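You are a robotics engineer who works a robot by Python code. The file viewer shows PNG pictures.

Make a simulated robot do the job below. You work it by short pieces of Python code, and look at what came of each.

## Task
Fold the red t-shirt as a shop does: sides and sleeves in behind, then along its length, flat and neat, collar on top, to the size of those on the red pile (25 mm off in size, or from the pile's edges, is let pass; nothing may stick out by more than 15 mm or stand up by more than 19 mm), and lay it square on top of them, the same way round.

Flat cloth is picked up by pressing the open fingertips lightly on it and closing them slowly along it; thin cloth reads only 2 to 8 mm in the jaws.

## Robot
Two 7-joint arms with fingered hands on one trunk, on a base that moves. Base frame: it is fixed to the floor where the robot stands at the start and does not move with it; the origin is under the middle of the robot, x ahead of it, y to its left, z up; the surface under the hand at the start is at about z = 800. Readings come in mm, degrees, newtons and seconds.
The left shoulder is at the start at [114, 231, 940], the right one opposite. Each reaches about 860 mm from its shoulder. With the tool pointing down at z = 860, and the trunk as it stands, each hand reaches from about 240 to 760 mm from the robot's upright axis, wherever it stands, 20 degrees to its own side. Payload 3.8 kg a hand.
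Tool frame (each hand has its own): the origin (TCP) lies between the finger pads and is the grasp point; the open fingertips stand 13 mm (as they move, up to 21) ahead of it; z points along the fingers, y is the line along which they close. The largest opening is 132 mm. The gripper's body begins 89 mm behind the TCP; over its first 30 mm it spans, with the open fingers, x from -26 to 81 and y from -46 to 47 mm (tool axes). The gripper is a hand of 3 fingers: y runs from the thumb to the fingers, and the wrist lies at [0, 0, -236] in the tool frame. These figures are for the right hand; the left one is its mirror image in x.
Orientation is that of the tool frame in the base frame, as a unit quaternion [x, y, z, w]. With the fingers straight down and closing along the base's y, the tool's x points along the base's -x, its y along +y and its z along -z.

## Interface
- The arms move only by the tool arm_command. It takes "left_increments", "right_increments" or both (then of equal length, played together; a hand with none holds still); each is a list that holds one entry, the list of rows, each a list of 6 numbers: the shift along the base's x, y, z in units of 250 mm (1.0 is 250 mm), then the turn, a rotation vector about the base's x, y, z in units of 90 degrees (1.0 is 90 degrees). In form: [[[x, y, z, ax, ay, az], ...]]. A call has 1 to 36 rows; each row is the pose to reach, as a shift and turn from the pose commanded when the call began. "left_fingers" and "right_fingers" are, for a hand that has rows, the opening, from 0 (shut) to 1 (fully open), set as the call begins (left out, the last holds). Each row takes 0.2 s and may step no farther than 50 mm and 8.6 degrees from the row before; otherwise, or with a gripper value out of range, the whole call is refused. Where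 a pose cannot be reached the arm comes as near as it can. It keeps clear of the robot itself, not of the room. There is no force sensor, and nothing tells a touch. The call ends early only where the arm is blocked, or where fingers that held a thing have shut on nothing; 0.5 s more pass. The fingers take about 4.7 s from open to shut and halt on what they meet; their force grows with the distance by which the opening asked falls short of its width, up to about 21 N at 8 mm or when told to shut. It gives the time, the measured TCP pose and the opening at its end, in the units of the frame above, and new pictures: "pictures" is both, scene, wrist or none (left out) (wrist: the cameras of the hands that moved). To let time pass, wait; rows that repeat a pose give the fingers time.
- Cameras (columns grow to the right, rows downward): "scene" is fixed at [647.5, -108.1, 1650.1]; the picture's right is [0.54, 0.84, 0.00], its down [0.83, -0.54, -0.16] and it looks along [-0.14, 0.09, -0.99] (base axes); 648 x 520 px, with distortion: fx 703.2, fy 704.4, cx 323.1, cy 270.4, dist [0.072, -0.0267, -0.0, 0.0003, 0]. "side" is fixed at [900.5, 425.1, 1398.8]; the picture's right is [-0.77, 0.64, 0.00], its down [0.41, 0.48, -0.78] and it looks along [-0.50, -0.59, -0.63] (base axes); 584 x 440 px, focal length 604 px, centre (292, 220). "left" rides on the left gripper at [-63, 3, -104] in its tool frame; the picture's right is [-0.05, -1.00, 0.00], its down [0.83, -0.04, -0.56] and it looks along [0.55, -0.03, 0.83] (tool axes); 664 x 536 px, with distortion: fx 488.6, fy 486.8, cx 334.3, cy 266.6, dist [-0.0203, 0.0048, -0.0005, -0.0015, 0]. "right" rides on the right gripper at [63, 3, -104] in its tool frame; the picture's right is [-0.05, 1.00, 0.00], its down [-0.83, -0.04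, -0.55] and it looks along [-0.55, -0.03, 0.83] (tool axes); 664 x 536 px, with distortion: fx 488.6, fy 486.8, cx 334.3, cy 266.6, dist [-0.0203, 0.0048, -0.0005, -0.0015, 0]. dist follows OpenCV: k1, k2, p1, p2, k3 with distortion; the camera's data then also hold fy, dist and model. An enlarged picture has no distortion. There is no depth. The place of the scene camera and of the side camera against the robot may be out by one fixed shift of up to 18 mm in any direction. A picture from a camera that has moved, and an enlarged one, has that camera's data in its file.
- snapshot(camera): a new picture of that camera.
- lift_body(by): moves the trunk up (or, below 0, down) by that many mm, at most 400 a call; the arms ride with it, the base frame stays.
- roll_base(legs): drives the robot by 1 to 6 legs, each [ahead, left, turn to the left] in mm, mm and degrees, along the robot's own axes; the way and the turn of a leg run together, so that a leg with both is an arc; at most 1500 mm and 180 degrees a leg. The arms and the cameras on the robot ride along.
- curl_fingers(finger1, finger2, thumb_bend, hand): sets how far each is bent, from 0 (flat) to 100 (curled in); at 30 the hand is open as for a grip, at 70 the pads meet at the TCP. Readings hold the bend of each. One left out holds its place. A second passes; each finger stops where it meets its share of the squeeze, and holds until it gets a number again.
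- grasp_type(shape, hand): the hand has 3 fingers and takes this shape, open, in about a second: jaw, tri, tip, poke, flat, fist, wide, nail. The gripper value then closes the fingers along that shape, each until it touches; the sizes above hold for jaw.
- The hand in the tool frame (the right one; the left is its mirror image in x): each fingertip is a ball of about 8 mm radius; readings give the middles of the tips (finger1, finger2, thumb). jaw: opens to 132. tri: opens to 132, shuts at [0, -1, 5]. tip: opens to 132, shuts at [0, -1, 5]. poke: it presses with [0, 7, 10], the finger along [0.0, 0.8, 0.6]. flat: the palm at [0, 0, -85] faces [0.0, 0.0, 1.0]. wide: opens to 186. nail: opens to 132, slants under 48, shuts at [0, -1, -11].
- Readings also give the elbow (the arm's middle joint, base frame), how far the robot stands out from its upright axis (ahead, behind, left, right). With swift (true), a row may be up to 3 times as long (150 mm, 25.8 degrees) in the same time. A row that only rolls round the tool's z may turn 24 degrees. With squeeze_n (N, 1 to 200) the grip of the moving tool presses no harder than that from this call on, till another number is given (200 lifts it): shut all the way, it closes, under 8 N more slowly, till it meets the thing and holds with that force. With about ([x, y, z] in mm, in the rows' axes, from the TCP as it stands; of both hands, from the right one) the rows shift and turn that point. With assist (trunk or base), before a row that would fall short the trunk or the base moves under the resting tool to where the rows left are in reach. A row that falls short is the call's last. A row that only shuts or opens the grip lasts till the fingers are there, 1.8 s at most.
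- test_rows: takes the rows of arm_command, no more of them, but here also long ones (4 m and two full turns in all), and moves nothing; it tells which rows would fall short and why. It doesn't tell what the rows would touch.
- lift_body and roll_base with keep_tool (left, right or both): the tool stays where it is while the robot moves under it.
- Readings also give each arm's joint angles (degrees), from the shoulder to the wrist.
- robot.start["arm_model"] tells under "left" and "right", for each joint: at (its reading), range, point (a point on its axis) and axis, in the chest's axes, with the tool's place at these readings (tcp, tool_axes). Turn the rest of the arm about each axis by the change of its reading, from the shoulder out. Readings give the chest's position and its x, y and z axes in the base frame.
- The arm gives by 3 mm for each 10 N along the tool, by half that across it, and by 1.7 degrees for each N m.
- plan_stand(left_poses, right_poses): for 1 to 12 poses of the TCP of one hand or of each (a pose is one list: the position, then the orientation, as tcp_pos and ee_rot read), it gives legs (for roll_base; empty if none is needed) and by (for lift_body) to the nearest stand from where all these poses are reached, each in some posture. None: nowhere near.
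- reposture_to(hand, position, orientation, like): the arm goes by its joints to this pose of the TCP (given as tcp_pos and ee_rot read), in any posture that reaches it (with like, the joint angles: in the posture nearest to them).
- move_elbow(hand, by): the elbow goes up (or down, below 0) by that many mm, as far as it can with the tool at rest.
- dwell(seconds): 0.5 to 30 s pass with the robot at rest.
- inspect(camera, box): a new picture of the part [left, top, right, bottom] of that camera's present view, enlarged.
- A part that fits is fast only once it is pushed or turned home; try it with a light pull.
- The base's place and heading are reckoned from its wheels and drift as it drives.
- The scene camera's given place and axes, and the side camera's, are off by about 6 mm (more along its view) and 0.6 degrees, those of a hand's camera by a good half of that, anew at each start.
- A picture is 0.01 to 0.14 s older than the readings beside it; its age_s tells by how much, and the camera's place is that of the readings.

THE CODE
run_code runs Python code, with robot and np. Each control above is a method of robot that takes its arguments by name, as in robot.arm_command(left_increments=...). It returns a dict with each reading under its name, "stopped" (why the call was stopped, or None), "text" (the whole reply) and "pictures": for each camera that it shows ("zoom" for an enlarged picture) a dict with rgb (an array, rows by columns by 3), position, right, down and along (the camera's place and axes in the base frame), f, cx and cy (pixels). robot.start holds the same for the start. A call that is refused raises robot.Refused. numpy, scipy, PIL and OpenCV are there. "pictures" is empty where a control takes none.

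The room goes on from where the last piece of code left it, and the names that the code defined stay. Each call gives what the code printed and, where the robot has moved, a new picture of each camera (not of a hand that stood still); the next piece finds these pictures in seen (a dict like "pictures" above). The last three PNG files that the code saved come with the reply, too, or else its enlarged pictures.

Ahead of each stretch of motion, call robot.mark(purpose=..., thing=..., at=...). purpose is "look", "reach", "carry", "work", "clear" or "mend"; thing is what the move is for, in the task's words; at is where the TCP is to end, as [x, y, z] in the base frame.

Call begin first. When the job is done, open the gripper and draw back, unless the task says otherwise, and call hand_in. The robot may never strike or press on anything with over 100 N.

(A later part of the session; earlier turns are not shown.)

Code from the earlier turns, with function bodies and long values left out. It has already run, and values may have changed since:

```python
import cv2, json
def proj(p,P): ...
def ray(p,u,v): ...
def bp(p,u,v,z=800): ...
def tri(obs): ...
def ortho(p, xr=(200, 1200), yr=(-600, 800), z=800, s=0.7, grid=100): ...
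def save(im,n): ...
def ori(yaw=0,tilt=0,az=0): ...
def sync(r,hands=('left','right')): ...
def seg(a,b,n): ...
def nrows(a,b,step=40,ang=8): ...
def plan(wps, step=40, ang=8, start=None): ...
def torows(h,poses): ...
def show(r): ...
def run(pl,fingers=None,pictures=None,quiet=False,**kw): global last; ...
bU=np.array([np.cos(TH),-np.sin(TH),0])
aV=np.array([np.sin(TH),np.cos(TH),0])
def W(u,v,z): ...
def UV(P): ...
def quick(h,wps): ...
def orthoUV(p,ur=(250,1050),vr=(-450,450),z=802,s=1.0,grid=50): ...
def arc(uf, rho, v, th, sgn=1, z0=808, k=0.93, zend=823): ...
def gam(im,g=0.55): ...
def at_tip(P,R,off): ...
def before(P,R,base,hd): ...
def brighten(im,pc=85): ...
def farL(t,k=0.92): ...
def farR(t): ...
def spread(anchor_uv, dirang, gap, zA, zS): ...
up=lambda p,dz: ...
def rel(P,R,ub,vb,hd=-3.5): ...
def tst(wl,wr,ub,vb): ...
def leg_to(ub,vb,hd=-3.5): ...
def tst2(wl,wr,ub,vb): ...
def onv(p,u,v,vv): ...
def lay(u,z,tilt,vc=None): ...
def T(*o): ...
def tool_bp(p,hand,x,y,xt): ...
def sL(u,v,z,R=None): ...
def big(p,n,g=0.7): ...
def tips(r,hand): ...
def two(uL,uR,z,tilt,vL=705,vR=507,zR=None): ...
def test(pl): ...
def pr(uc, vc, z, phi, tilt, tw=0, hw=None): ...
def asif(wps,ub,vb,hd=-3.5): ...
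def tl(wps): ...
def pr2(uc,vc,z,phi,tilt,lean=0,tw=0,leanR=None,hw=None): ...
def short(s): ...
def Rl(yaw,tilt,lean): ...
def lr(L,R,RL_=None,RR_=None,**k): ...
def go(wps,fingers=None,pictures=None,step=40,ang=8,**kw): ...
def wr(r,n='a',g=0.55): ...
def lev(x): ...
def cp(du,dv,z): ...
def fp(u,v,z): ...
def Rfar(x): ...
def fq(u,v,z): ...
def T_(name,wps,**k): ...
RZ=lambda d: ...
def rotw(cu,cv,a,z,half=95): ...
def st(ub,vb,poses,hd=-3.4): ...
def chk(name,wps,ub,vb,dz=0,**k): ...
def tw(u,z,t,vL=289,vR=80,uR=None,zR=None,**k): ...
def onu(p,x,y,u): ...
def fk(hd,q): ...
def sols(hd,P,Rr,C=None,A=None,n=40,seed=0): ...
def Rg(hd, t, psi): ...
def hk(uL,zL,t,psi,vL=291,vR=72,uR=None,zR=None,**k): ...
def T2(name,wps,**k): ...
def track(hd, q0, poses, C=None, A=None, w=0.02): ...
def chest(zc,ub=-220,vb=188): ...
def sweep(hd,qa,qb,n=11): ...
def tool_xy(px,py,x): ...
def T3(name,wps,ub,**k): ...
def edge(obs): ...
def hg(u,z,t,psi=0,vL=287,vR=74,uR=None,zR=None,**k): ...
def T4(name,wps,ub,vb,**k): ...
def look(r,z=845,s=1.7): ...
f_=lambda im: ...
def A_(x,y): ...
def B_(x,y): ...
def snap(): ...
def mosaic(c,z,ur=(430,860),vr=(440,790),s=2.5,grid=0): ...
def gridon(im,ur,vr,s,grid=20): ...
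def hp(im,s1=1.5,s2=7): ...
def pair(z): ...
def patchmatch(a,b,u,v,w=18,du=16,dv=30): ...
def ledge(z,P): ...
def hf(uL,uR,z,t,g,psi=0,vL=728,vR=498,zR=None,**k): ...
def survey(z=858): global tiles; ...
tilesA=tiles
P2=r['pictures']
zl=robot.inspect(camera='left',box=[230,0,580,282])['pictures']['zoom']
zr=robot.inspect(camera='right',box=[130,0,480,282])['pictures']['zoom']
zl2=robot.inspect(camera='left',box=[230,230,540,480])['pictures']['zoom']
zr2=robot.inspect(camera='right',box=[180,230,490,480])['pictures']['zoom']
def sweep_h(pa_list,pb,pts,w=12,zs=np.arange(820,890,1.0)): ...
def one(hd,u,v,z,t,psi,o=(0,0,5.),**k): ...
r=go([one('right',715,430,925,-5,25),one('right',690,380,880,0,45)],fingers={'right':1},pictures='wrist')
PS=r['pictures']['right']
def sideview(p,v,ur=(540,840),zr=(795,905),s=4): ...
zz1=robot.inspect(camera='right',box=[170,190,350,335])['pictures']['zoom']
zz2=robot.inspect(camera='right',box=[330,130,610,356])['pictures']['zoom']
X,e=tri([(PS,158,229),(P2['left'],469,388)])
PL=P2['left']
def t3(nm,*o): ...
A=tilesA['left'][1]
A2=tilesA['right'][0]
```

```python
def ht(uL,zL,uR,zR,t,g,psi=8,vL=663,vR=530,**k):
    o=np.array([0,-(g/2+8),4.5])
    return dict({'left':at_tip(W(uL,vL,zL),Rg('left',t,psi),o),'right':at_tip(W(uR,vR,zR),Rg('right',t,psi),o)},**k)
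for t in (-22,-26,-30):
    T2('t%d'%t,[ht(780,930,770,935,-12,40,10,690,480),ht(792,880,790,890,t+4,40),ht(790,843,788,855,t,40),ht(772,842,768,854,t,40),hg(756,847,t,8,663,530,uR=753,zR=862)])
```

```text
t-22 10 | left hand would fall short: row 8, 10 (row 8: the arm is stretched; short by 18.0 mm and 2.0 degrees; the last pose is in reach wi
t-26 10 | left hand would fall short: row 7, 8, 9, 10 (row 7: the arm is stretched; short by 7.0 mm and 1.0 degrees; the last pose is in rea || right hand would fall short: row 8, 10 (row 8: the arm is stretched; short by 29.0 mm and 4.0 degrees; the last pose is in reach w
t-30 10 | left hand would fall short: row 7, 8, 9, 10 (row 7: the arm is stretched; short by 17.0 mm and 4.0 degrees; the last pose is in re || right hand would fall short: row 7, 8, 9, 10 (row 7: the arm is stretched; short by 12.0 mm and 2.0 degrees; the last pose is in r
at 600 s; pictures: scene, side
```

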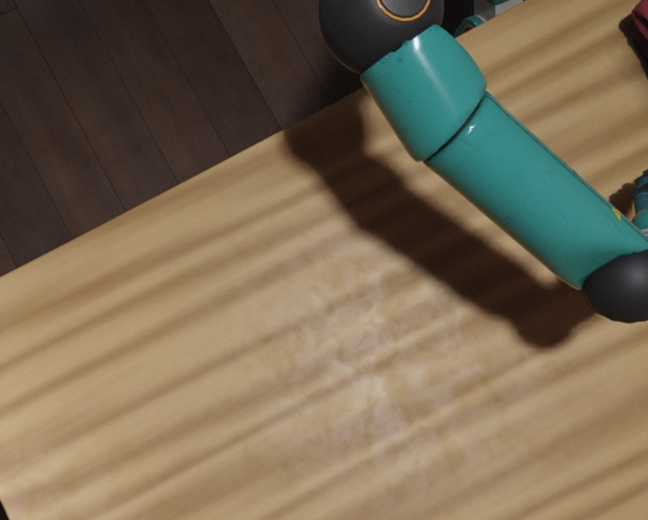

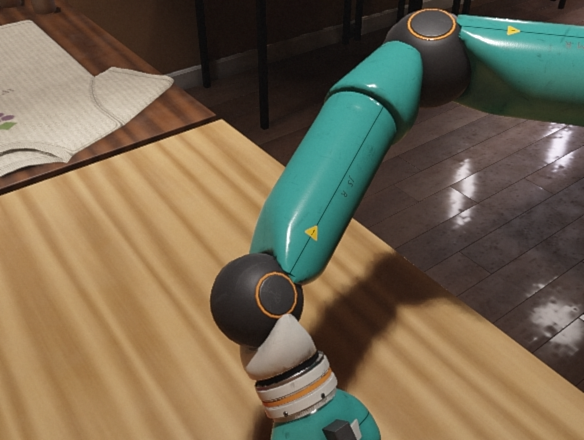

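```python
robot.mark(purpose='reach',thing='red t-shirt (collar tips)',at=list(map(float,W(756,663,852))))
wp=[ht(782,925,775,935,-12,40,12,690,470),ht(792,882,788,890,-15,40,8,668,524),ht(788,844,786,855,-18.5,40,n=3),ht(778,842.5,774,854,-21,40,n=2)]
T2('x',wp+[hg(756,847,-20,8,663,530,uR=753,zR=862)])
r=go(wp,fingers={'left':0.32,'right':0.32},pictures='wrist')
print(np.round(tips(r,'left'),1),np.round(tips(r,'right'),1))
def both(r,g=(0.5,0.42),n='a'):
    P=r['pictures'];save(np.hstack([gam(np.rot90(P['left']['rgb'],1),g[0]),gam(np.rot90(P['right']['rgb'],-1),g[1])]),n)
both(r)
```

```text
x 13 | every row is in reach
t 603.8 stopped None
left [793.7, 616.2, 856.8] cmd [792.6 616.4 856.7] dR 0.3 gap 41.8 q [105.0, 19.8, -88.2, 27.4, -61.5, 94.5, 29.8] elb [616.1, 777.9, 1120.9]
right [780.3, 483.0, 868.0] cmd [780.4 482.6 868.2] dR 0.3 gap 41.8 q [105.8, 29.2, -91.7, 39.6, -58.4, 92.5, 30.8] elb [588.1, 336.9, 1139.0]
base [218.1, 606.5, -3.9] chest [237.3, 608.8, 1137.1]
[[724.6 675.4 861.2]
 [726.9 650.8 863.8]
 [781.3 662.7 842.7]] [[720.4 518.2 873.1]
 [720.  541.9 874.8]
 [776.  530.1 853. ]]
at 604 s; pictures: scene, right, left, side, a.png
```

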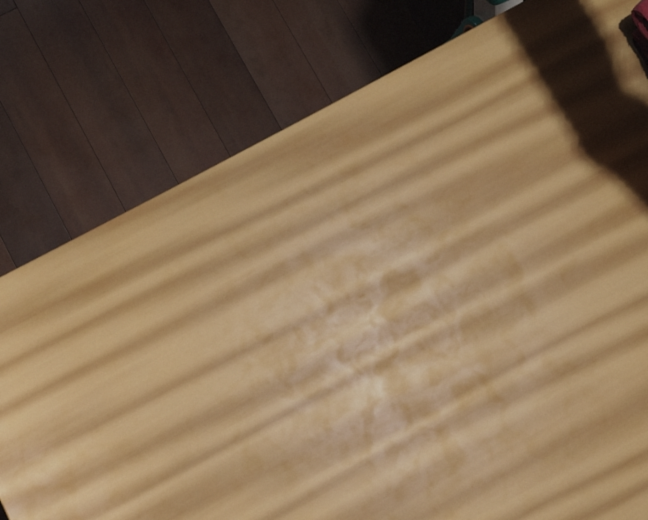

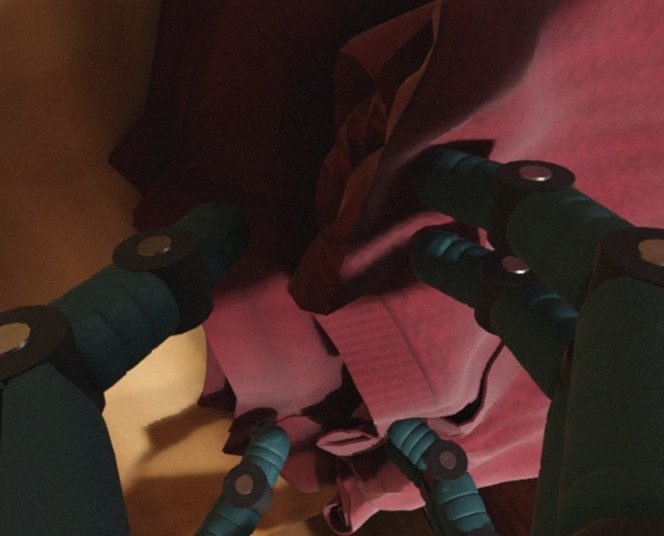

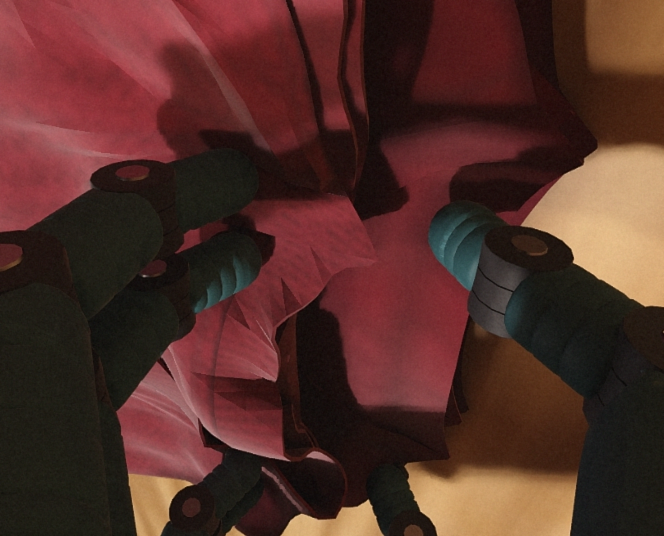

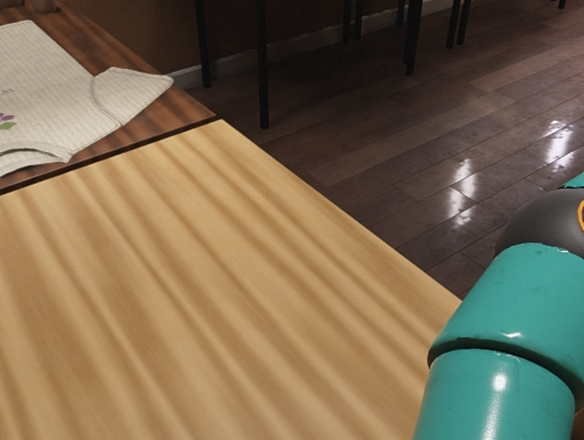

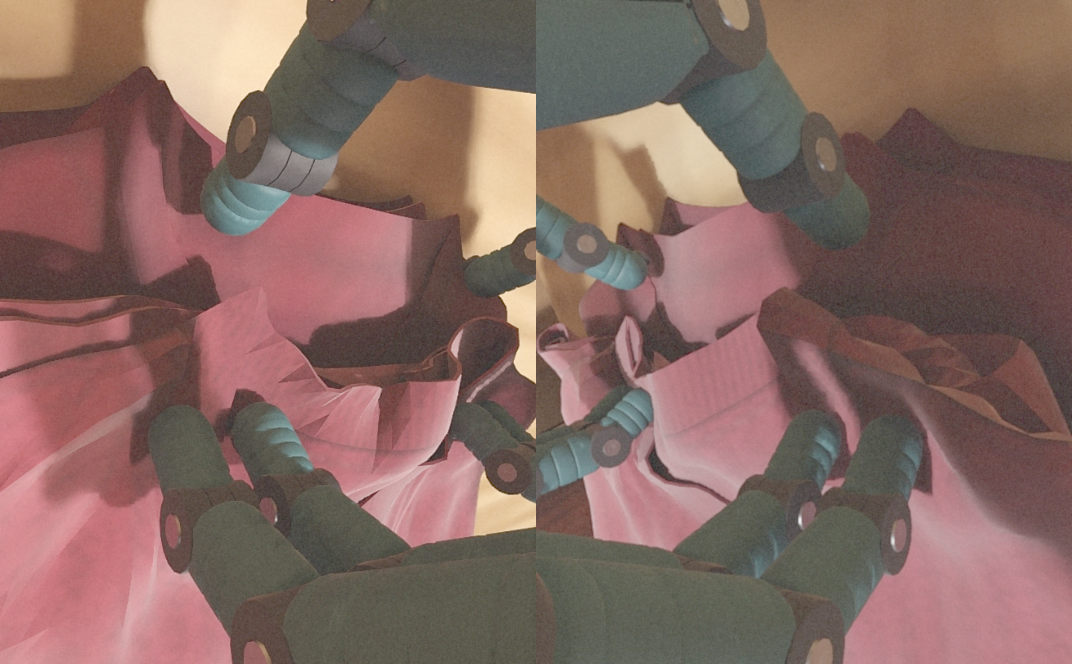

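```python
P3=r['pictures']
t3('L tip',(P3['left'],376,262),(P3['right'],318,440))
t3('R tip',(P3['left'],343,492),(P3['right'],292,287))
t3('L thumb by R cam',(P3['left'],455,228),(P3['right'],268,440))
for h_,pts in (('left',[(376,262),(350,197),(365,150),(330,280)]),('right',[(292,287),(322,314),(330,240),(318,195),(337,55)])):
    for zz in (850,860,870,880): print(h_,zz,[UV(bp(P3[h_],x,y,zz))[:2].round(0).tolist() for x,y in pts])
za=robot.inspect(camera='right',box=[200,380,470,536])['pictures']['zoom']; zb=robot.inspect(camera='left',box=[170,380,440,536])['pictures']['zoom']
zc=robot.inspect(camera='right',box=[200,0,500,330])['pictures']['zoom']
save(np.hstack([gam(np.rot90(zb['rgb'],2),0.4),gam(np.rot90(za['rgb'],2),0.5)]),'a'); save(cv2.resize(gam(zc['rgb'],0.36),None,fx=1.6,fy=1.6),'b')
```

```text
L tip [759.9 652.5 845.2] [4.1 4.1]
R tip [763.7 542.6 860.8] [3.6 3.6]
L thumb by R cam [779.1 661.4 832. ] [2.6 2.6]
left 850 [[765.0, 658.0], [757.0, 675.0], [759.0, 688.0], [753.0, 646.0]]
left 860 [[767.0, 666.0], [760.0, 682.0], [762.0, 694.0], [756.0, 656.0]]
left 870 [[770.0, 675.0], [763.0, 689.0], [765.0, 699.0], [760.0, 666.0]]
left 880 [[772.0, 684.0], [766.0, 696.0], [768.0, 705.0], [763.0, 676.0]]
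right 850 [[758.0, 554.0], [749.0, 569.0], [745.0, 540.0], [747.0, 524.0], [740.0, 489.0]]
right 860 [[760.0, 544.0], [752.0, 558.0], [748.0, 532.0], [750.0, 517.0], [744.0, 485.0]]
right 870 [[762.0, 534.0], [755.0, 547.0], [751.0, 523.0], [753.0, 510.0], [747.0, 482.0]]
right 880 [[764.0, 525.0], [758.0, 536.0], [755.0, 515.0], [756.0, 504.0], [751.0, 478.0]]
at 608 s; pictures: a.png, b.png
```

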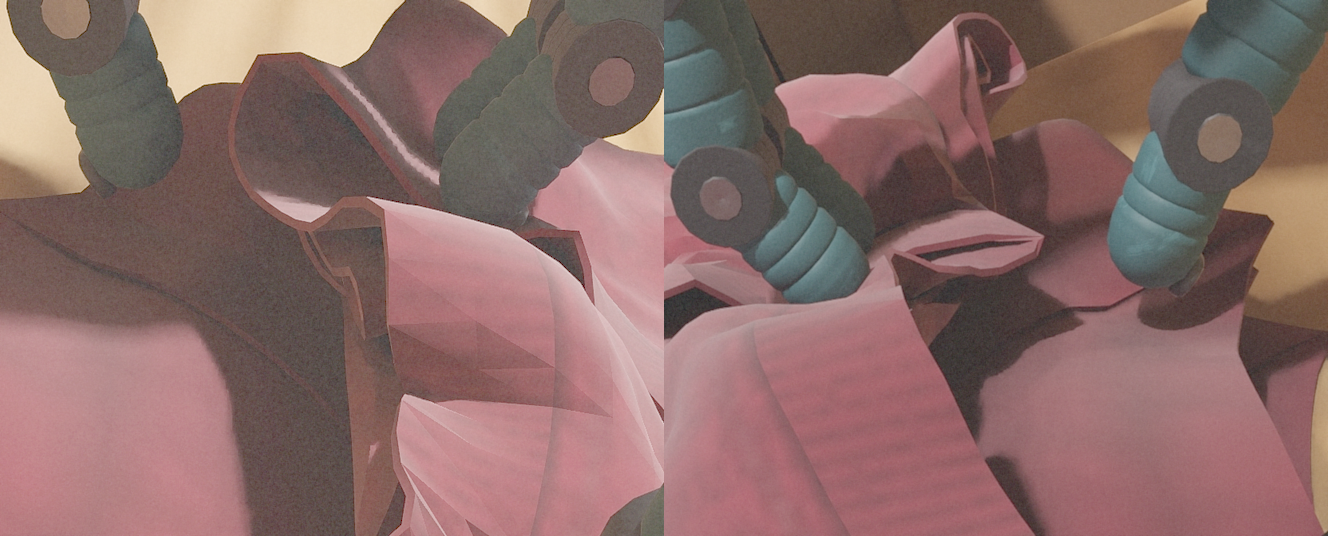

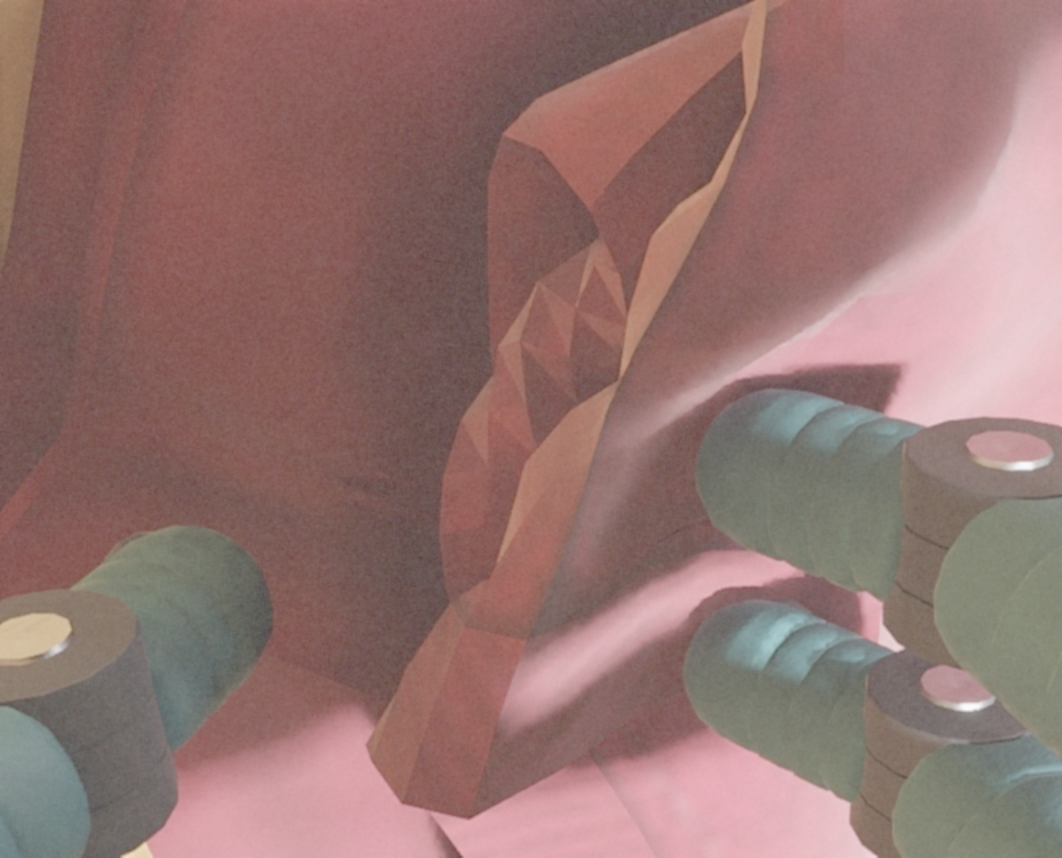

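```python
r=go([hg(753,852,-21,8,663,531,uR=750,zR=864,n=3),hg(755,853,-20,8,663,532,uR=753,zR=867,n=4),hg(755,853,-20,8,663,532,uR=753,zR=867,n=2)],fingers={'left':0,'right':0},pictures='wrist')
print(np.round(tips(r,'left'),1),np.round(tips(r,'right'),1))
both(r)
```

```text
t 614.7 stopped None
left [796.4, 616.0, 858.1] cmd [795.8 616.3 857.7] dR 0.3 gap 0.0 q [105.2, 20.5, -88.3, 28.9, -61.8, 93.5, 30.6] elb [617.0, 781.9, 1123.0]
right [785.3, 484.6, 871.6] cmd [785.7 484.2 871.7] dR 0.2 gap 0.0 q [106.2, 28.4, -91.5, 37.7, -58.5, 92.9, 29.9] elb [587.9, 342.0, 1139.8]
base [218.1, 606.6, -3.9] chest [237.0, 608.8, 1137.1]
[[746.4 674.  853. ]
 [752.7 651.2 855.9]
 [760.8 663.1 851.6]] [[747.9 520.6 866.6]
 [748.6 544.5 869.2]
 [760.1 532.5 864.1]]
at 615 s; pictures: scene, right, left, side, a.png
```

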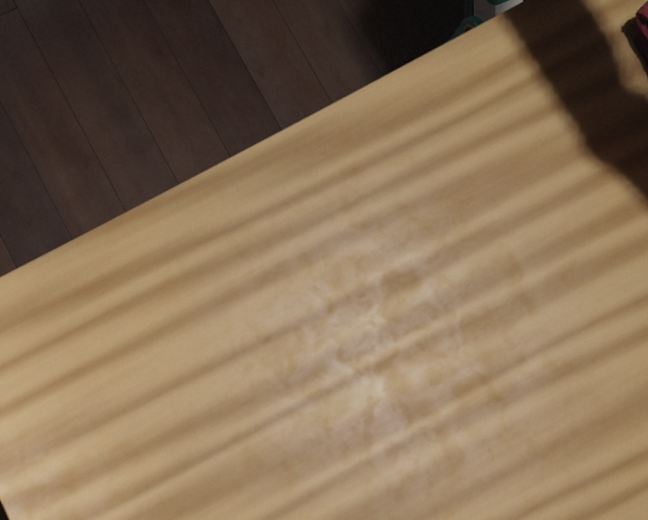

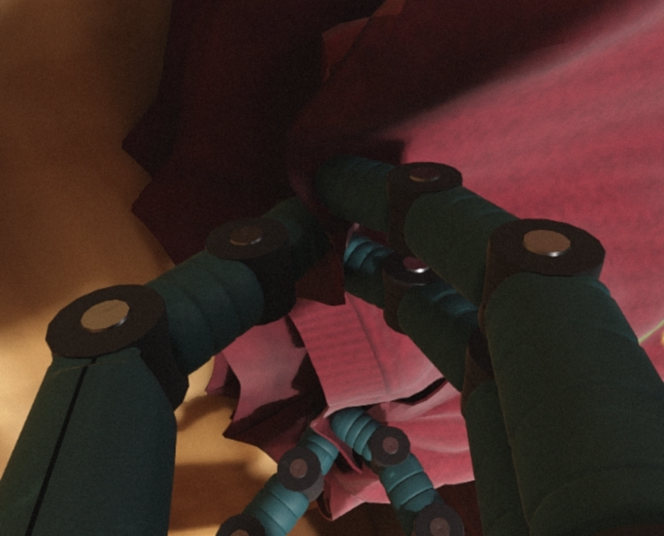

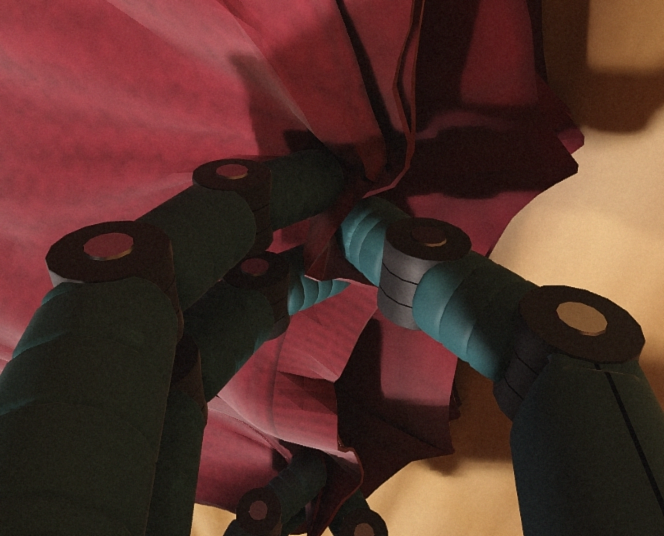

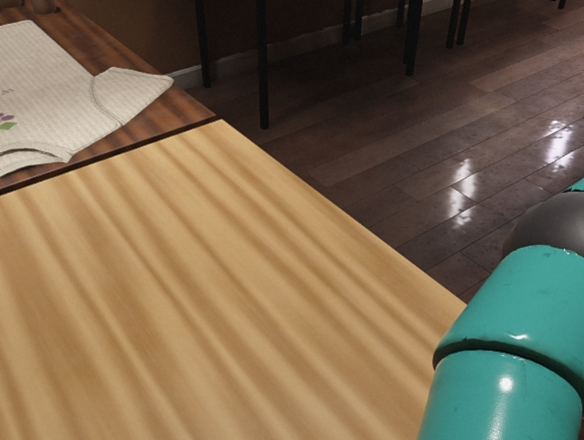

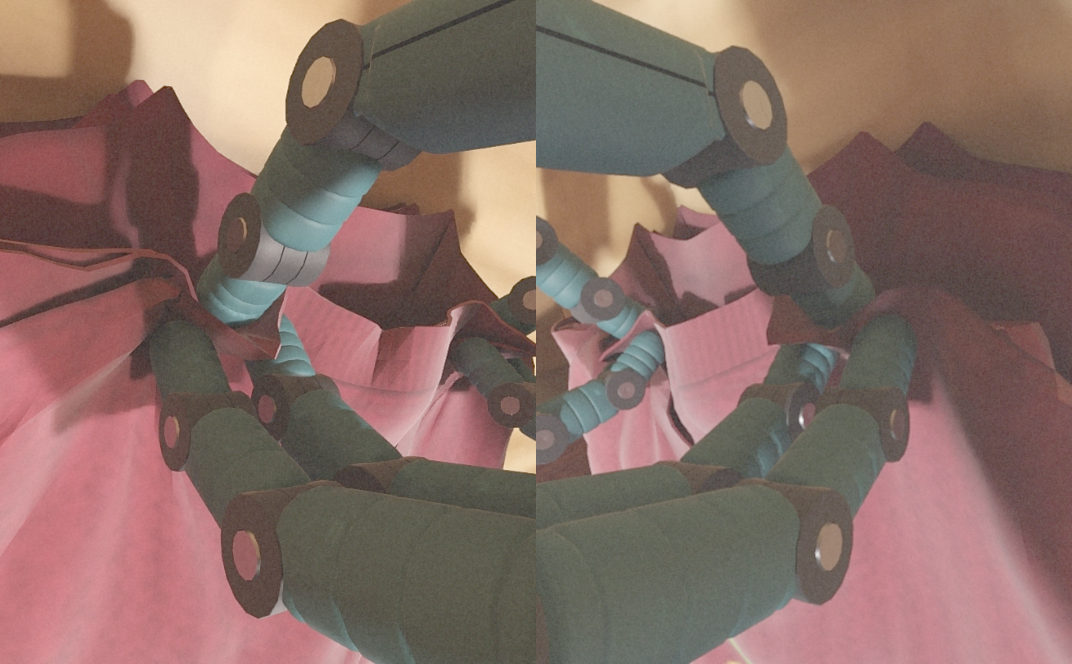

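```python
robot.mark(purpose='work',thing='red t-shirt (draw the top layer forward and flat)',at=list(map(float,W(790,675,850))))
r=go([hg(757,870,-18,8,665,531,uR=755,zR=890,n=3)],pictures='wrist')
both(r)
zl=robot.inspect(camera='left',box=[230,60,520,294])['pictures']['zoom']; zr=robot.inspect(camera='right',box=[200,0,490,234])['pictures']['zoom']
save(np.hstack([gam(zl['rgb'],0.42),gam(zr['rgb'],0.35)]),'b')
```

```text
t 616.4 stopped None
left [798.6, 618.3, 874.6] cmd [797.8 618.1 874.7] dR 0.4 gap 0.0 q [106.6, 24.3, -88.1, 35.7, -62.0, 92.0, 33.8] elb [620.1, 800.1, 1137.1]
right [786.9, 483.9, 894.9] cmd [787.5 483.1 894.7] dR 0.3 gap 0.0 q [108.5, 32.0, -91.2, 44.2, -59.0, 91.5, 33.1] elb [587.0, 327.1, 1158.9]
base [218.1, 606.5, -3.9] chest [237.2, 608.8, 1137.1]
at 617 s; pictures: scene, right, left, side, a.png, b.png
```

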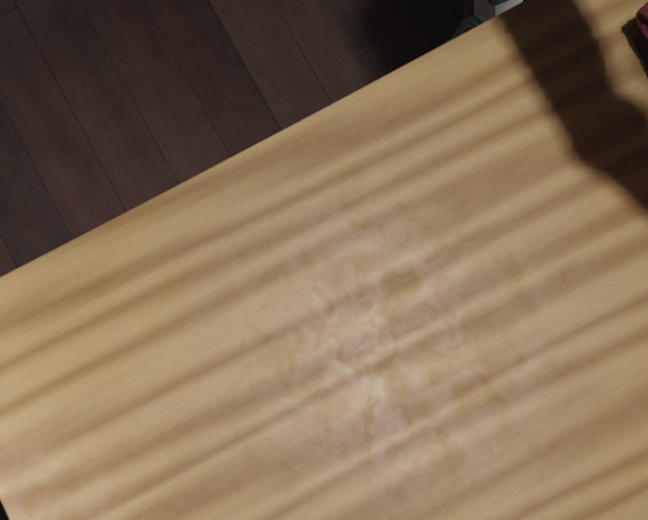

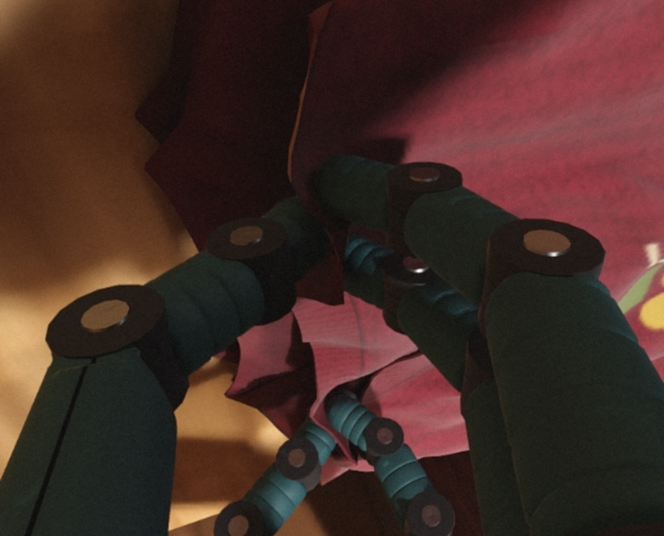

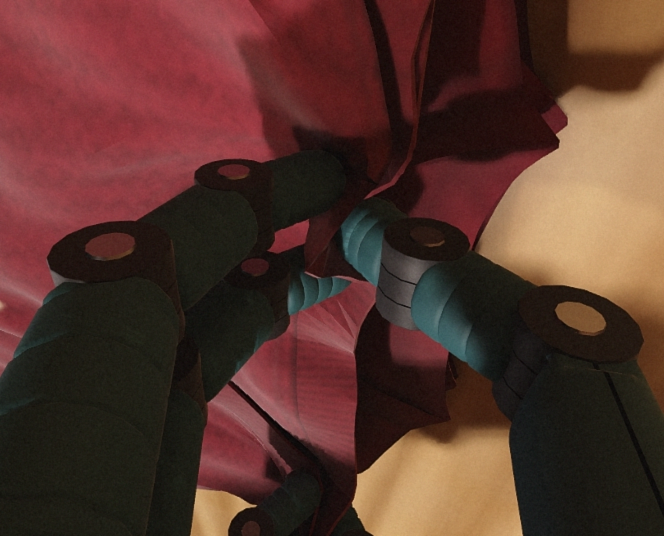

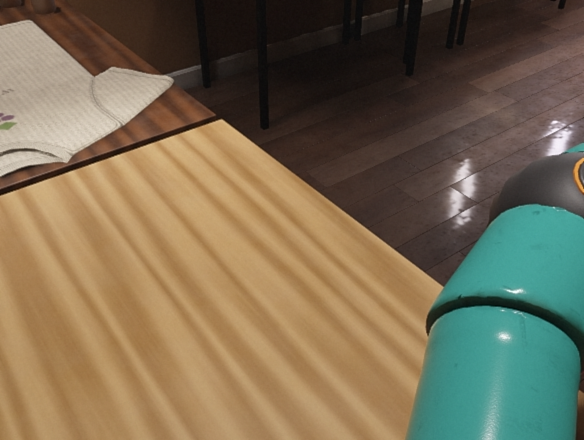

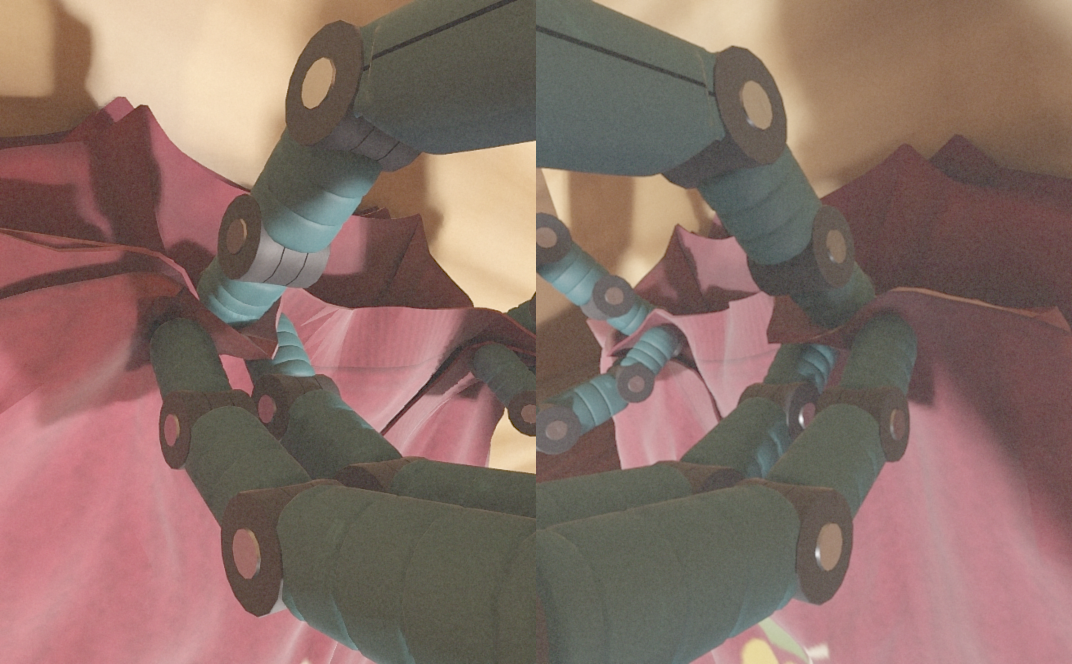

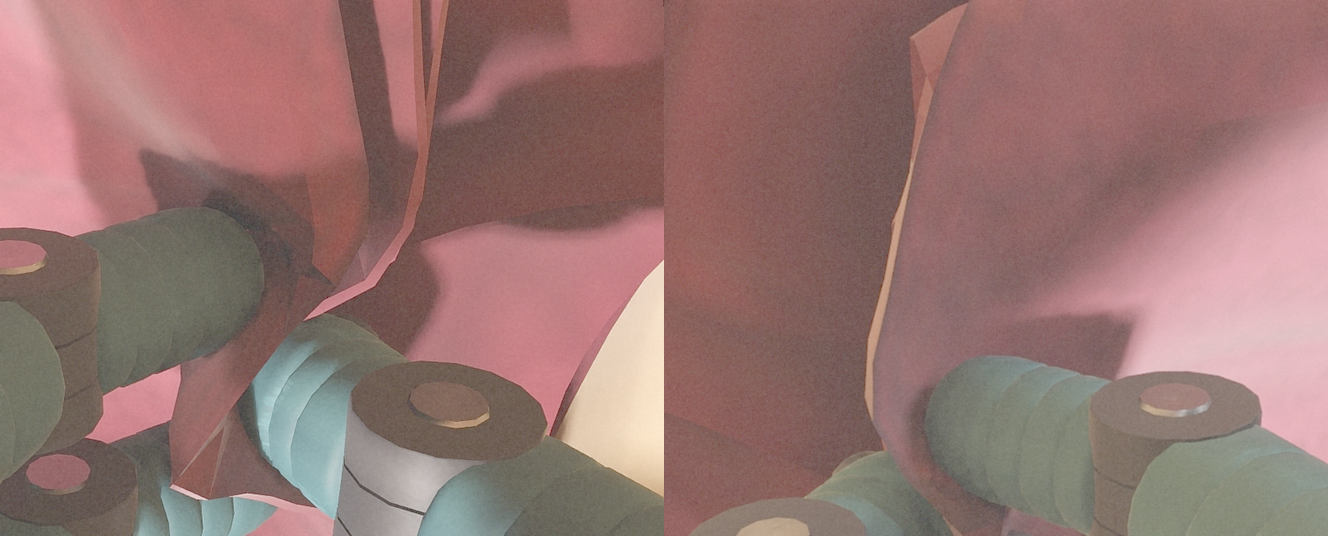

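```python
def two(L,R,**k): return dict(**one('left',*L),**one('right',*R),**k)
r=go([two((750,662,890,-19,18),(744,536,928,-22,-3),n=5)],pictures='wrist')
both(r,(0.5,0.38))
P=r['pictures'];save(np.hstack([gam(orthoUV(P[k],ur=(620,840),vr=vr,z=850,s=3.2,grid=10),g) for k,vr,g in (('left',(590,790),0.5),('right',(440,640),0.38))]),'b')
```

```text
t 618.7 stopped None
left [791.8, 616.0, 894.6] cmd [790.7 616.4 894.5] dR 0.3 gap 0.0 q [104.6, 32.7, -83.2, 46.3, -57.4, 87.7, 36.3] elb [623.1, 847.9, 1141.9]
right [777.4, 489.6, 932.7] cmd [777.2 489.7 932.6] dR 0.2 gap 0.0 q [113.5, 22.0, -94.5, 30.5, -61.0, 105.1, 30.2] elb [589.1, 388.0, 1170.0]
base [218.1, 606.5, -3.9] chest [237.3, 608.7, 1137.1]
at 619 s; pictures: scene, right, left, side, a.png, b.png
```

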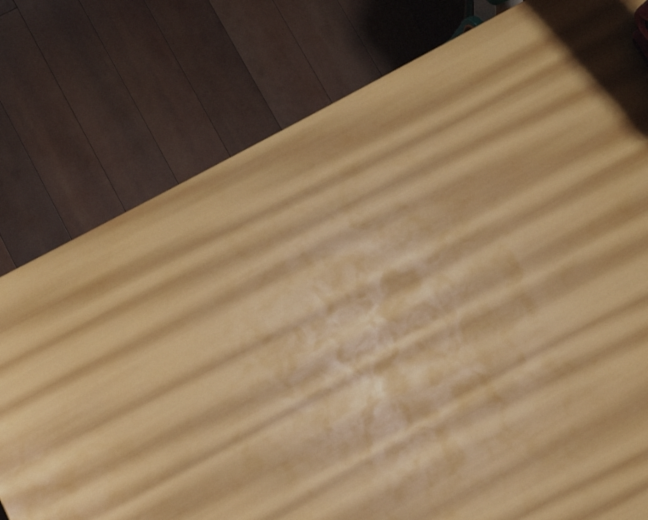

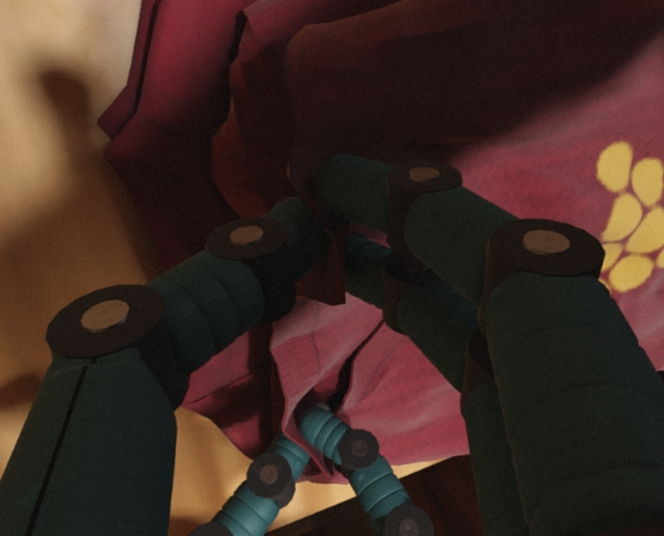

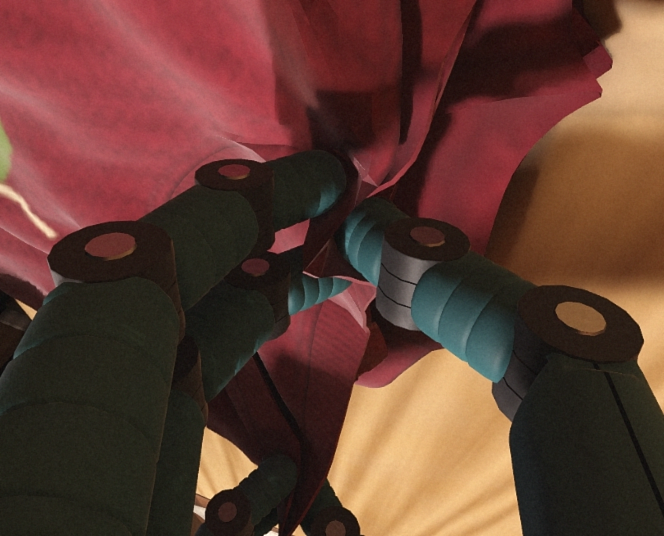

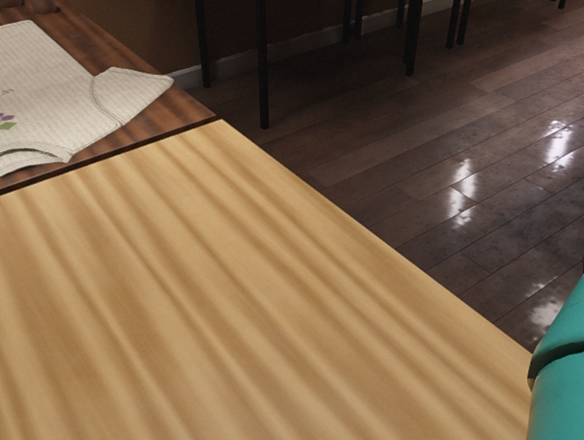

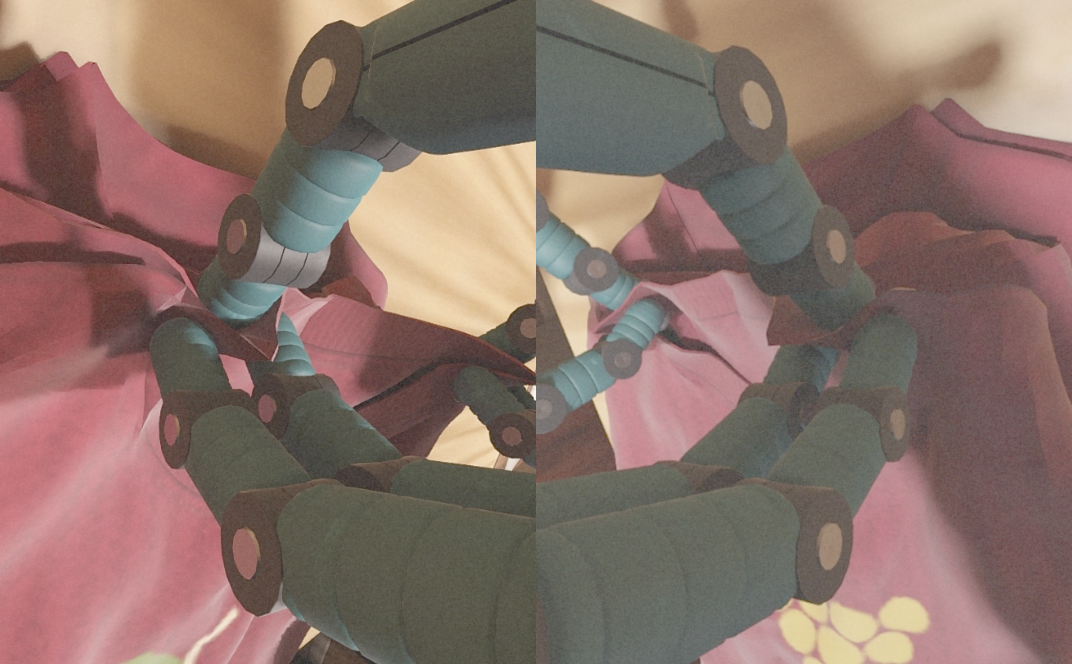

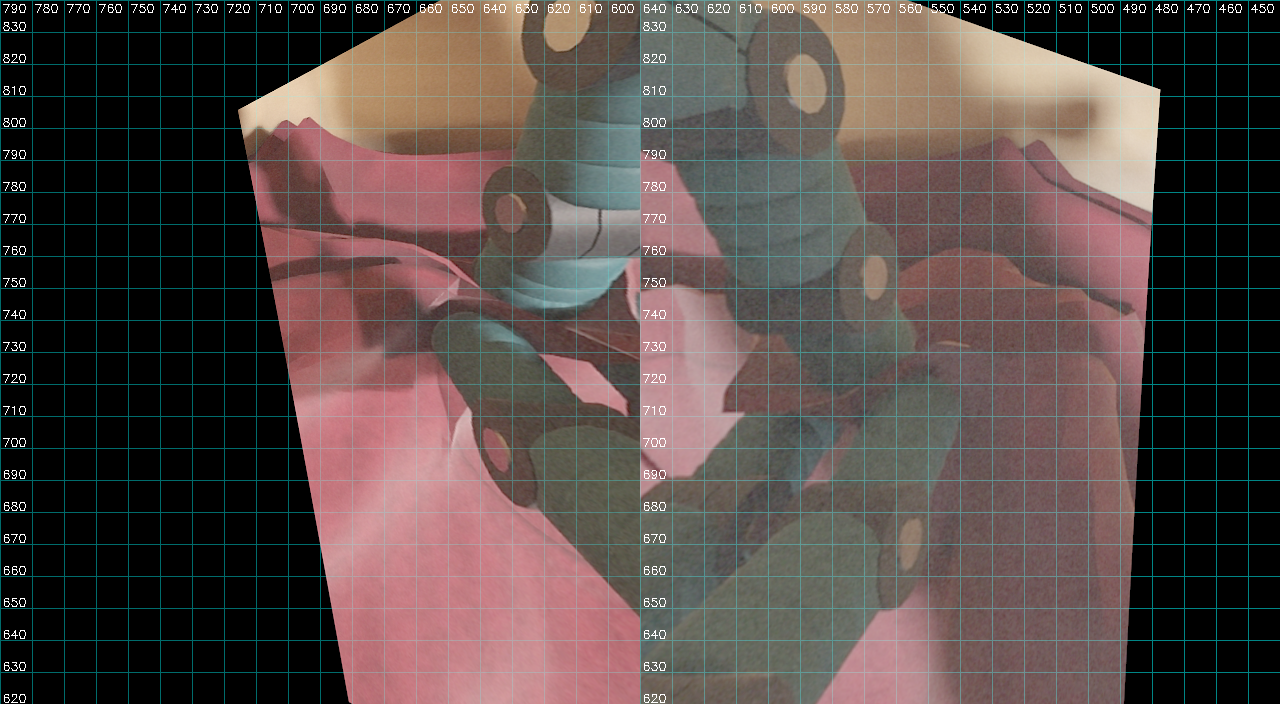

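```python
zs=[robot.inspect(camera='right',box=[130,0,410,226])['pictures']['zoom'] for _ in range(4)]
im=np.mean([z_['rgb'].astype(np.float32) for z_ in zs],0)
im=np.clip(im*3.2,0,255).astype(np.uint8)
save(cv2.resize(gam(np.rot90(im,-1),0.7),None,fx=1.7,fy=1.7,interpolation=cv2.INTER_CUBIC),'a')
zb=robot.inspect(camera='left',box=[280,280,520,474])['pictures']['zoom']; zc=robot.inspect(camera='right',box=[170,280,420,482])['pictures']['zoom']
save(np.hstack([gam(np.rot90(zb['rgb'],1),0.4),gam(np.rot90(zc['rgb'],-1),0.4)]),'b')
```

```text
at 619 s; pictures: a.png, b.png
```

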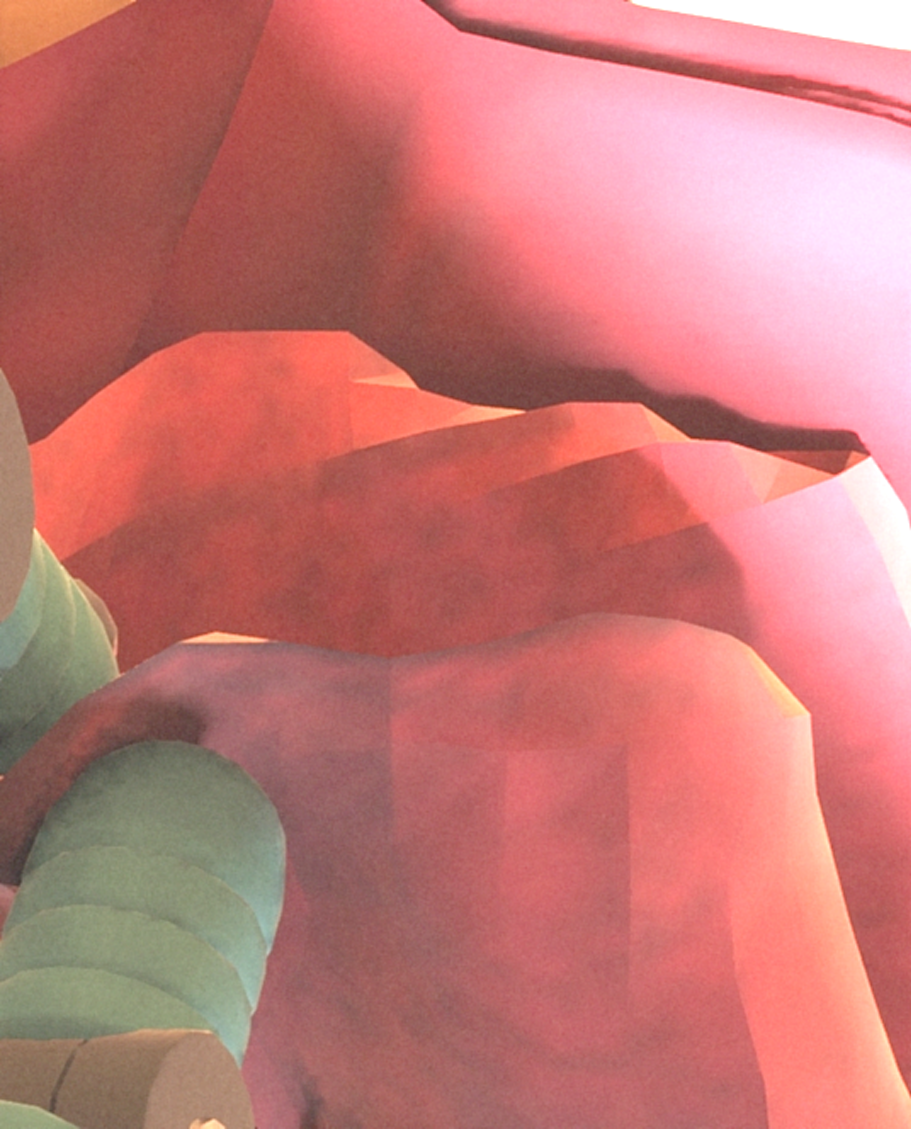

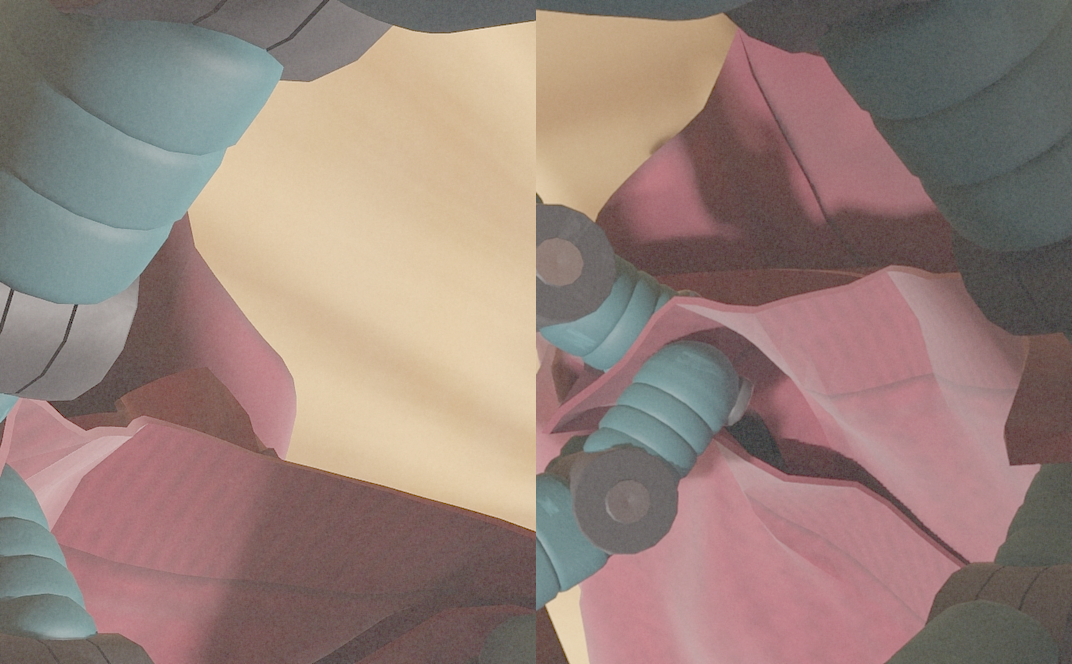

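```python
found=[]
def walk(nm,o,d=0):
    if isinstance(o,dict):
        if 'rgb' in o and 'position' in o: found.append((nm,o)); return
        if d<3:
            for k,v in list(o.items()): walk(f'{nm}[{k!r}]',v,d+1)
    elif isinstance(o,(list,tuple)) and d<3 and len(o)<40:
        for i,v in enumerate(o): walk(f'{nm}[{i}]',v,d+1)
for k,v in list(globals().items()):
    if k not in('found',) and not k.startswith('__'): walk(k,v)
seenp=set(); cand=[]
for nm,o in found:
    p=tuple(np.round(UV(o['position'])))
    if p in seenp or p[1]<330 or p[2]>1390: continue
    seenp.add(p); cand.append((nm,o)); print(len(cand)-1,nm,p)
th=[cv2.putText(np.ascontiguousarray(cv2.resize(gam(o['rgb'],0.6),(249,201))),str(i),(5,20),0,0.7,(0,255,255),2) for i,(nm,o) in enumerate(cand)]
while len(th)%5: th.append(np.zeros_like(th[0]))
save(np.vstack([np.hstack(th[i:i+5]) for i in range(0,len(th),5)]),'a')
```

```text
0 seen['right'] (np.float64(783.0), np.float64(478.0), np.float64(1032.0))
1 seen['left'] (np.float64(777.0), np.float64(756.0), np.float64(970.0))
2 P0['right'] (np.float64(627.0), np.float64(422.0), np.float64(1190.0))
3 P0['left'] (np.float64(628.0), np.float64(799.0), np.float64(1190.0))
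4 z2['pictures']['zoom'] (np.float64(610.0), np.float64(460.0), np.float64(1155.0))
5 z3['pictures']['zoom'] (np.float64(612.0), np.float64(773.0), np.float64(1148.0))
6 last['pictures']['left'] (np.float64(777.0), np.float64(755.0), np.float64(970.0))
7 L2 (np.float64(582.0), np.float64(592.0), np.float64(1296.0))
8 zr (np.float64(782.0), np.float64(454.0), np.float64(984.0))
9 zl (np.float64(786.0), np.float64(743.0), np.float64(964.0))
10 A (np.float64(621.0), np.float64(796.0), np.float64(1190.0))
11 L3 (np.float64(594.0), np.float64(617.0), np.float64(1268.0))
12 Lm (np.float64(637.0), np.float64(793.0), np.float64(1036.0))
13 La (np.float64(822.0), np.float64(837.0), np.float64(1036.0))
14 Ra (np.float64(805.0), np.float64(331.0), np.float64(1000.0))
15 Lb (np.float64(823.0), np.float64(827.0), np.float64(974.0))
16 Lc (np.float64(824.0), np.float64(774.0), np.float64(951.0))
17 zz_ (np.float64(823.0), np.float64(804.0), np.float64(950.0))
18 Rb (np.float64(804.0), np.float64(331.0), np.float64(1001.0))
19 Le (np.float64(603.0), np.float64(766.0), np.float64(1033.0))
20 Re (np.float64(591.0), np.float64(443.0), np.float64(1033.0))
21 Lf (np.float64(503.0), np.float64(769.0), np.float64(1032.0))
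22 Rf (np.float64(494.0), np.float64(446.0), np.float64(1032.0))
23 Lg (np.float64(673.0), np.float64(769.0), np.float64(1345.0))
24 PL (np.float64(754.0), np.float64(786.0), np.float64(1029.0))
25 PR (np.float64(752.0), np.float64(424.0), np.float64(1028.0))
26 Ln (np.float64(565.0), np.float64(360.0), np.float64(1003.0))
27 za (np.float64(780.0), np.float64(452.0), np.float64(956.0))
28 Lo (np.float64(570.0), np.float64(478.0), np.float64(931.0))
29 Ls1 (np.float64(605.0), np.float64(392.0), np.float64(1003.0))
30 o[0][0] (np.float64(700.0), np.float64(459.0), np.float64(1057.0))
31 o[1][0] (np.float64(627.0), np.float64(458.0), np.float64(1130.0))
32 Lt1 (np.float64(656.0), np.float64(407.0), np.float64(978.0))
33 Lw1 (np.float64(579.0), np.float64(433.0), np.float64(1033.0))
34 pl_ (np.float64(431.0), np.float64(348.0), np.float64(1253.0))
35 PLa (np.float64(709.0), np.float64(338.0), np.float64(1027.0))
36 GL (np.float64(120.0), np.float64(352.0), np.float64(838.0))
37 G2L (np.float64(204.0), np.float64(334.0), np.float64(794.0))
38 G3L (np.float64(250.0), np.float64(334.0), np.float64(778.0))
39 HL (np.float64(478.0), np.float64(765.0), np.float64(1256.0))
40 HR (np.float64(476.0), np.float64(453.0), np.float64(1256.0))
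41 P1['right'] (np.float64(394.0), np.float64(407.0), np.float64(1009.0))
42 P1['left'] (np.float64(397.0), np.float64(817.0), np.float64(1008.0))
43 M1['left'] (np.float64(698.0), np.float64(772.0), np.float64(1058.0))
44 M2['left'] (np.float64(626.0), np.float64(772.0), np.float64(1127.0))
45 M3['right'] (np.float64(416.0), np.float64(460.0), np.float64(1236.0))
46 M3['left'] (np.float64(418.0), np.float64(773.0), np.float64(1230.0))
47 M4['right'] (np.float64(580.0), np.float64(459.0), np.float64(1165.0))
48 M4['left'] (np.float64(582.0), np.float64(773.0), np.float64(1160.0))
49 Pr (np.float64(692.0), np.float64(460.0), np.float64(1071.0))
50 Pl (np.float64(612.0), np.float64(772.0), np.float64(1148.0))
51 rr['pictures']['left'] (np.float64(712.0), np.float64(790.0), np.float64(974.0))
52 rr['pictures']['right'] (np.float64(714.0), np.float64(445.0), np.float64(973.0))
53 tiles['right'][0] (np.float64(620.0), np.float64(419.0), np.float64(1191.0))
54 P3['left'] (np.float64(786.0), np.float64(741.0), np.float64(945.0))
at 619 s; pictures: none, as the robot has not moved
```

```python
ids=[7,11,12,13,14,15,19,20,21,22,23,39,40,45,46,47,48,43,44,30]
sel=[th[i] for i in ids]
save(np.vstack([np.hstack(sel[i:i+5]) for i in range(0,20,5)]),'b')
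```

```text
at 619 s; pictures: b.png
```

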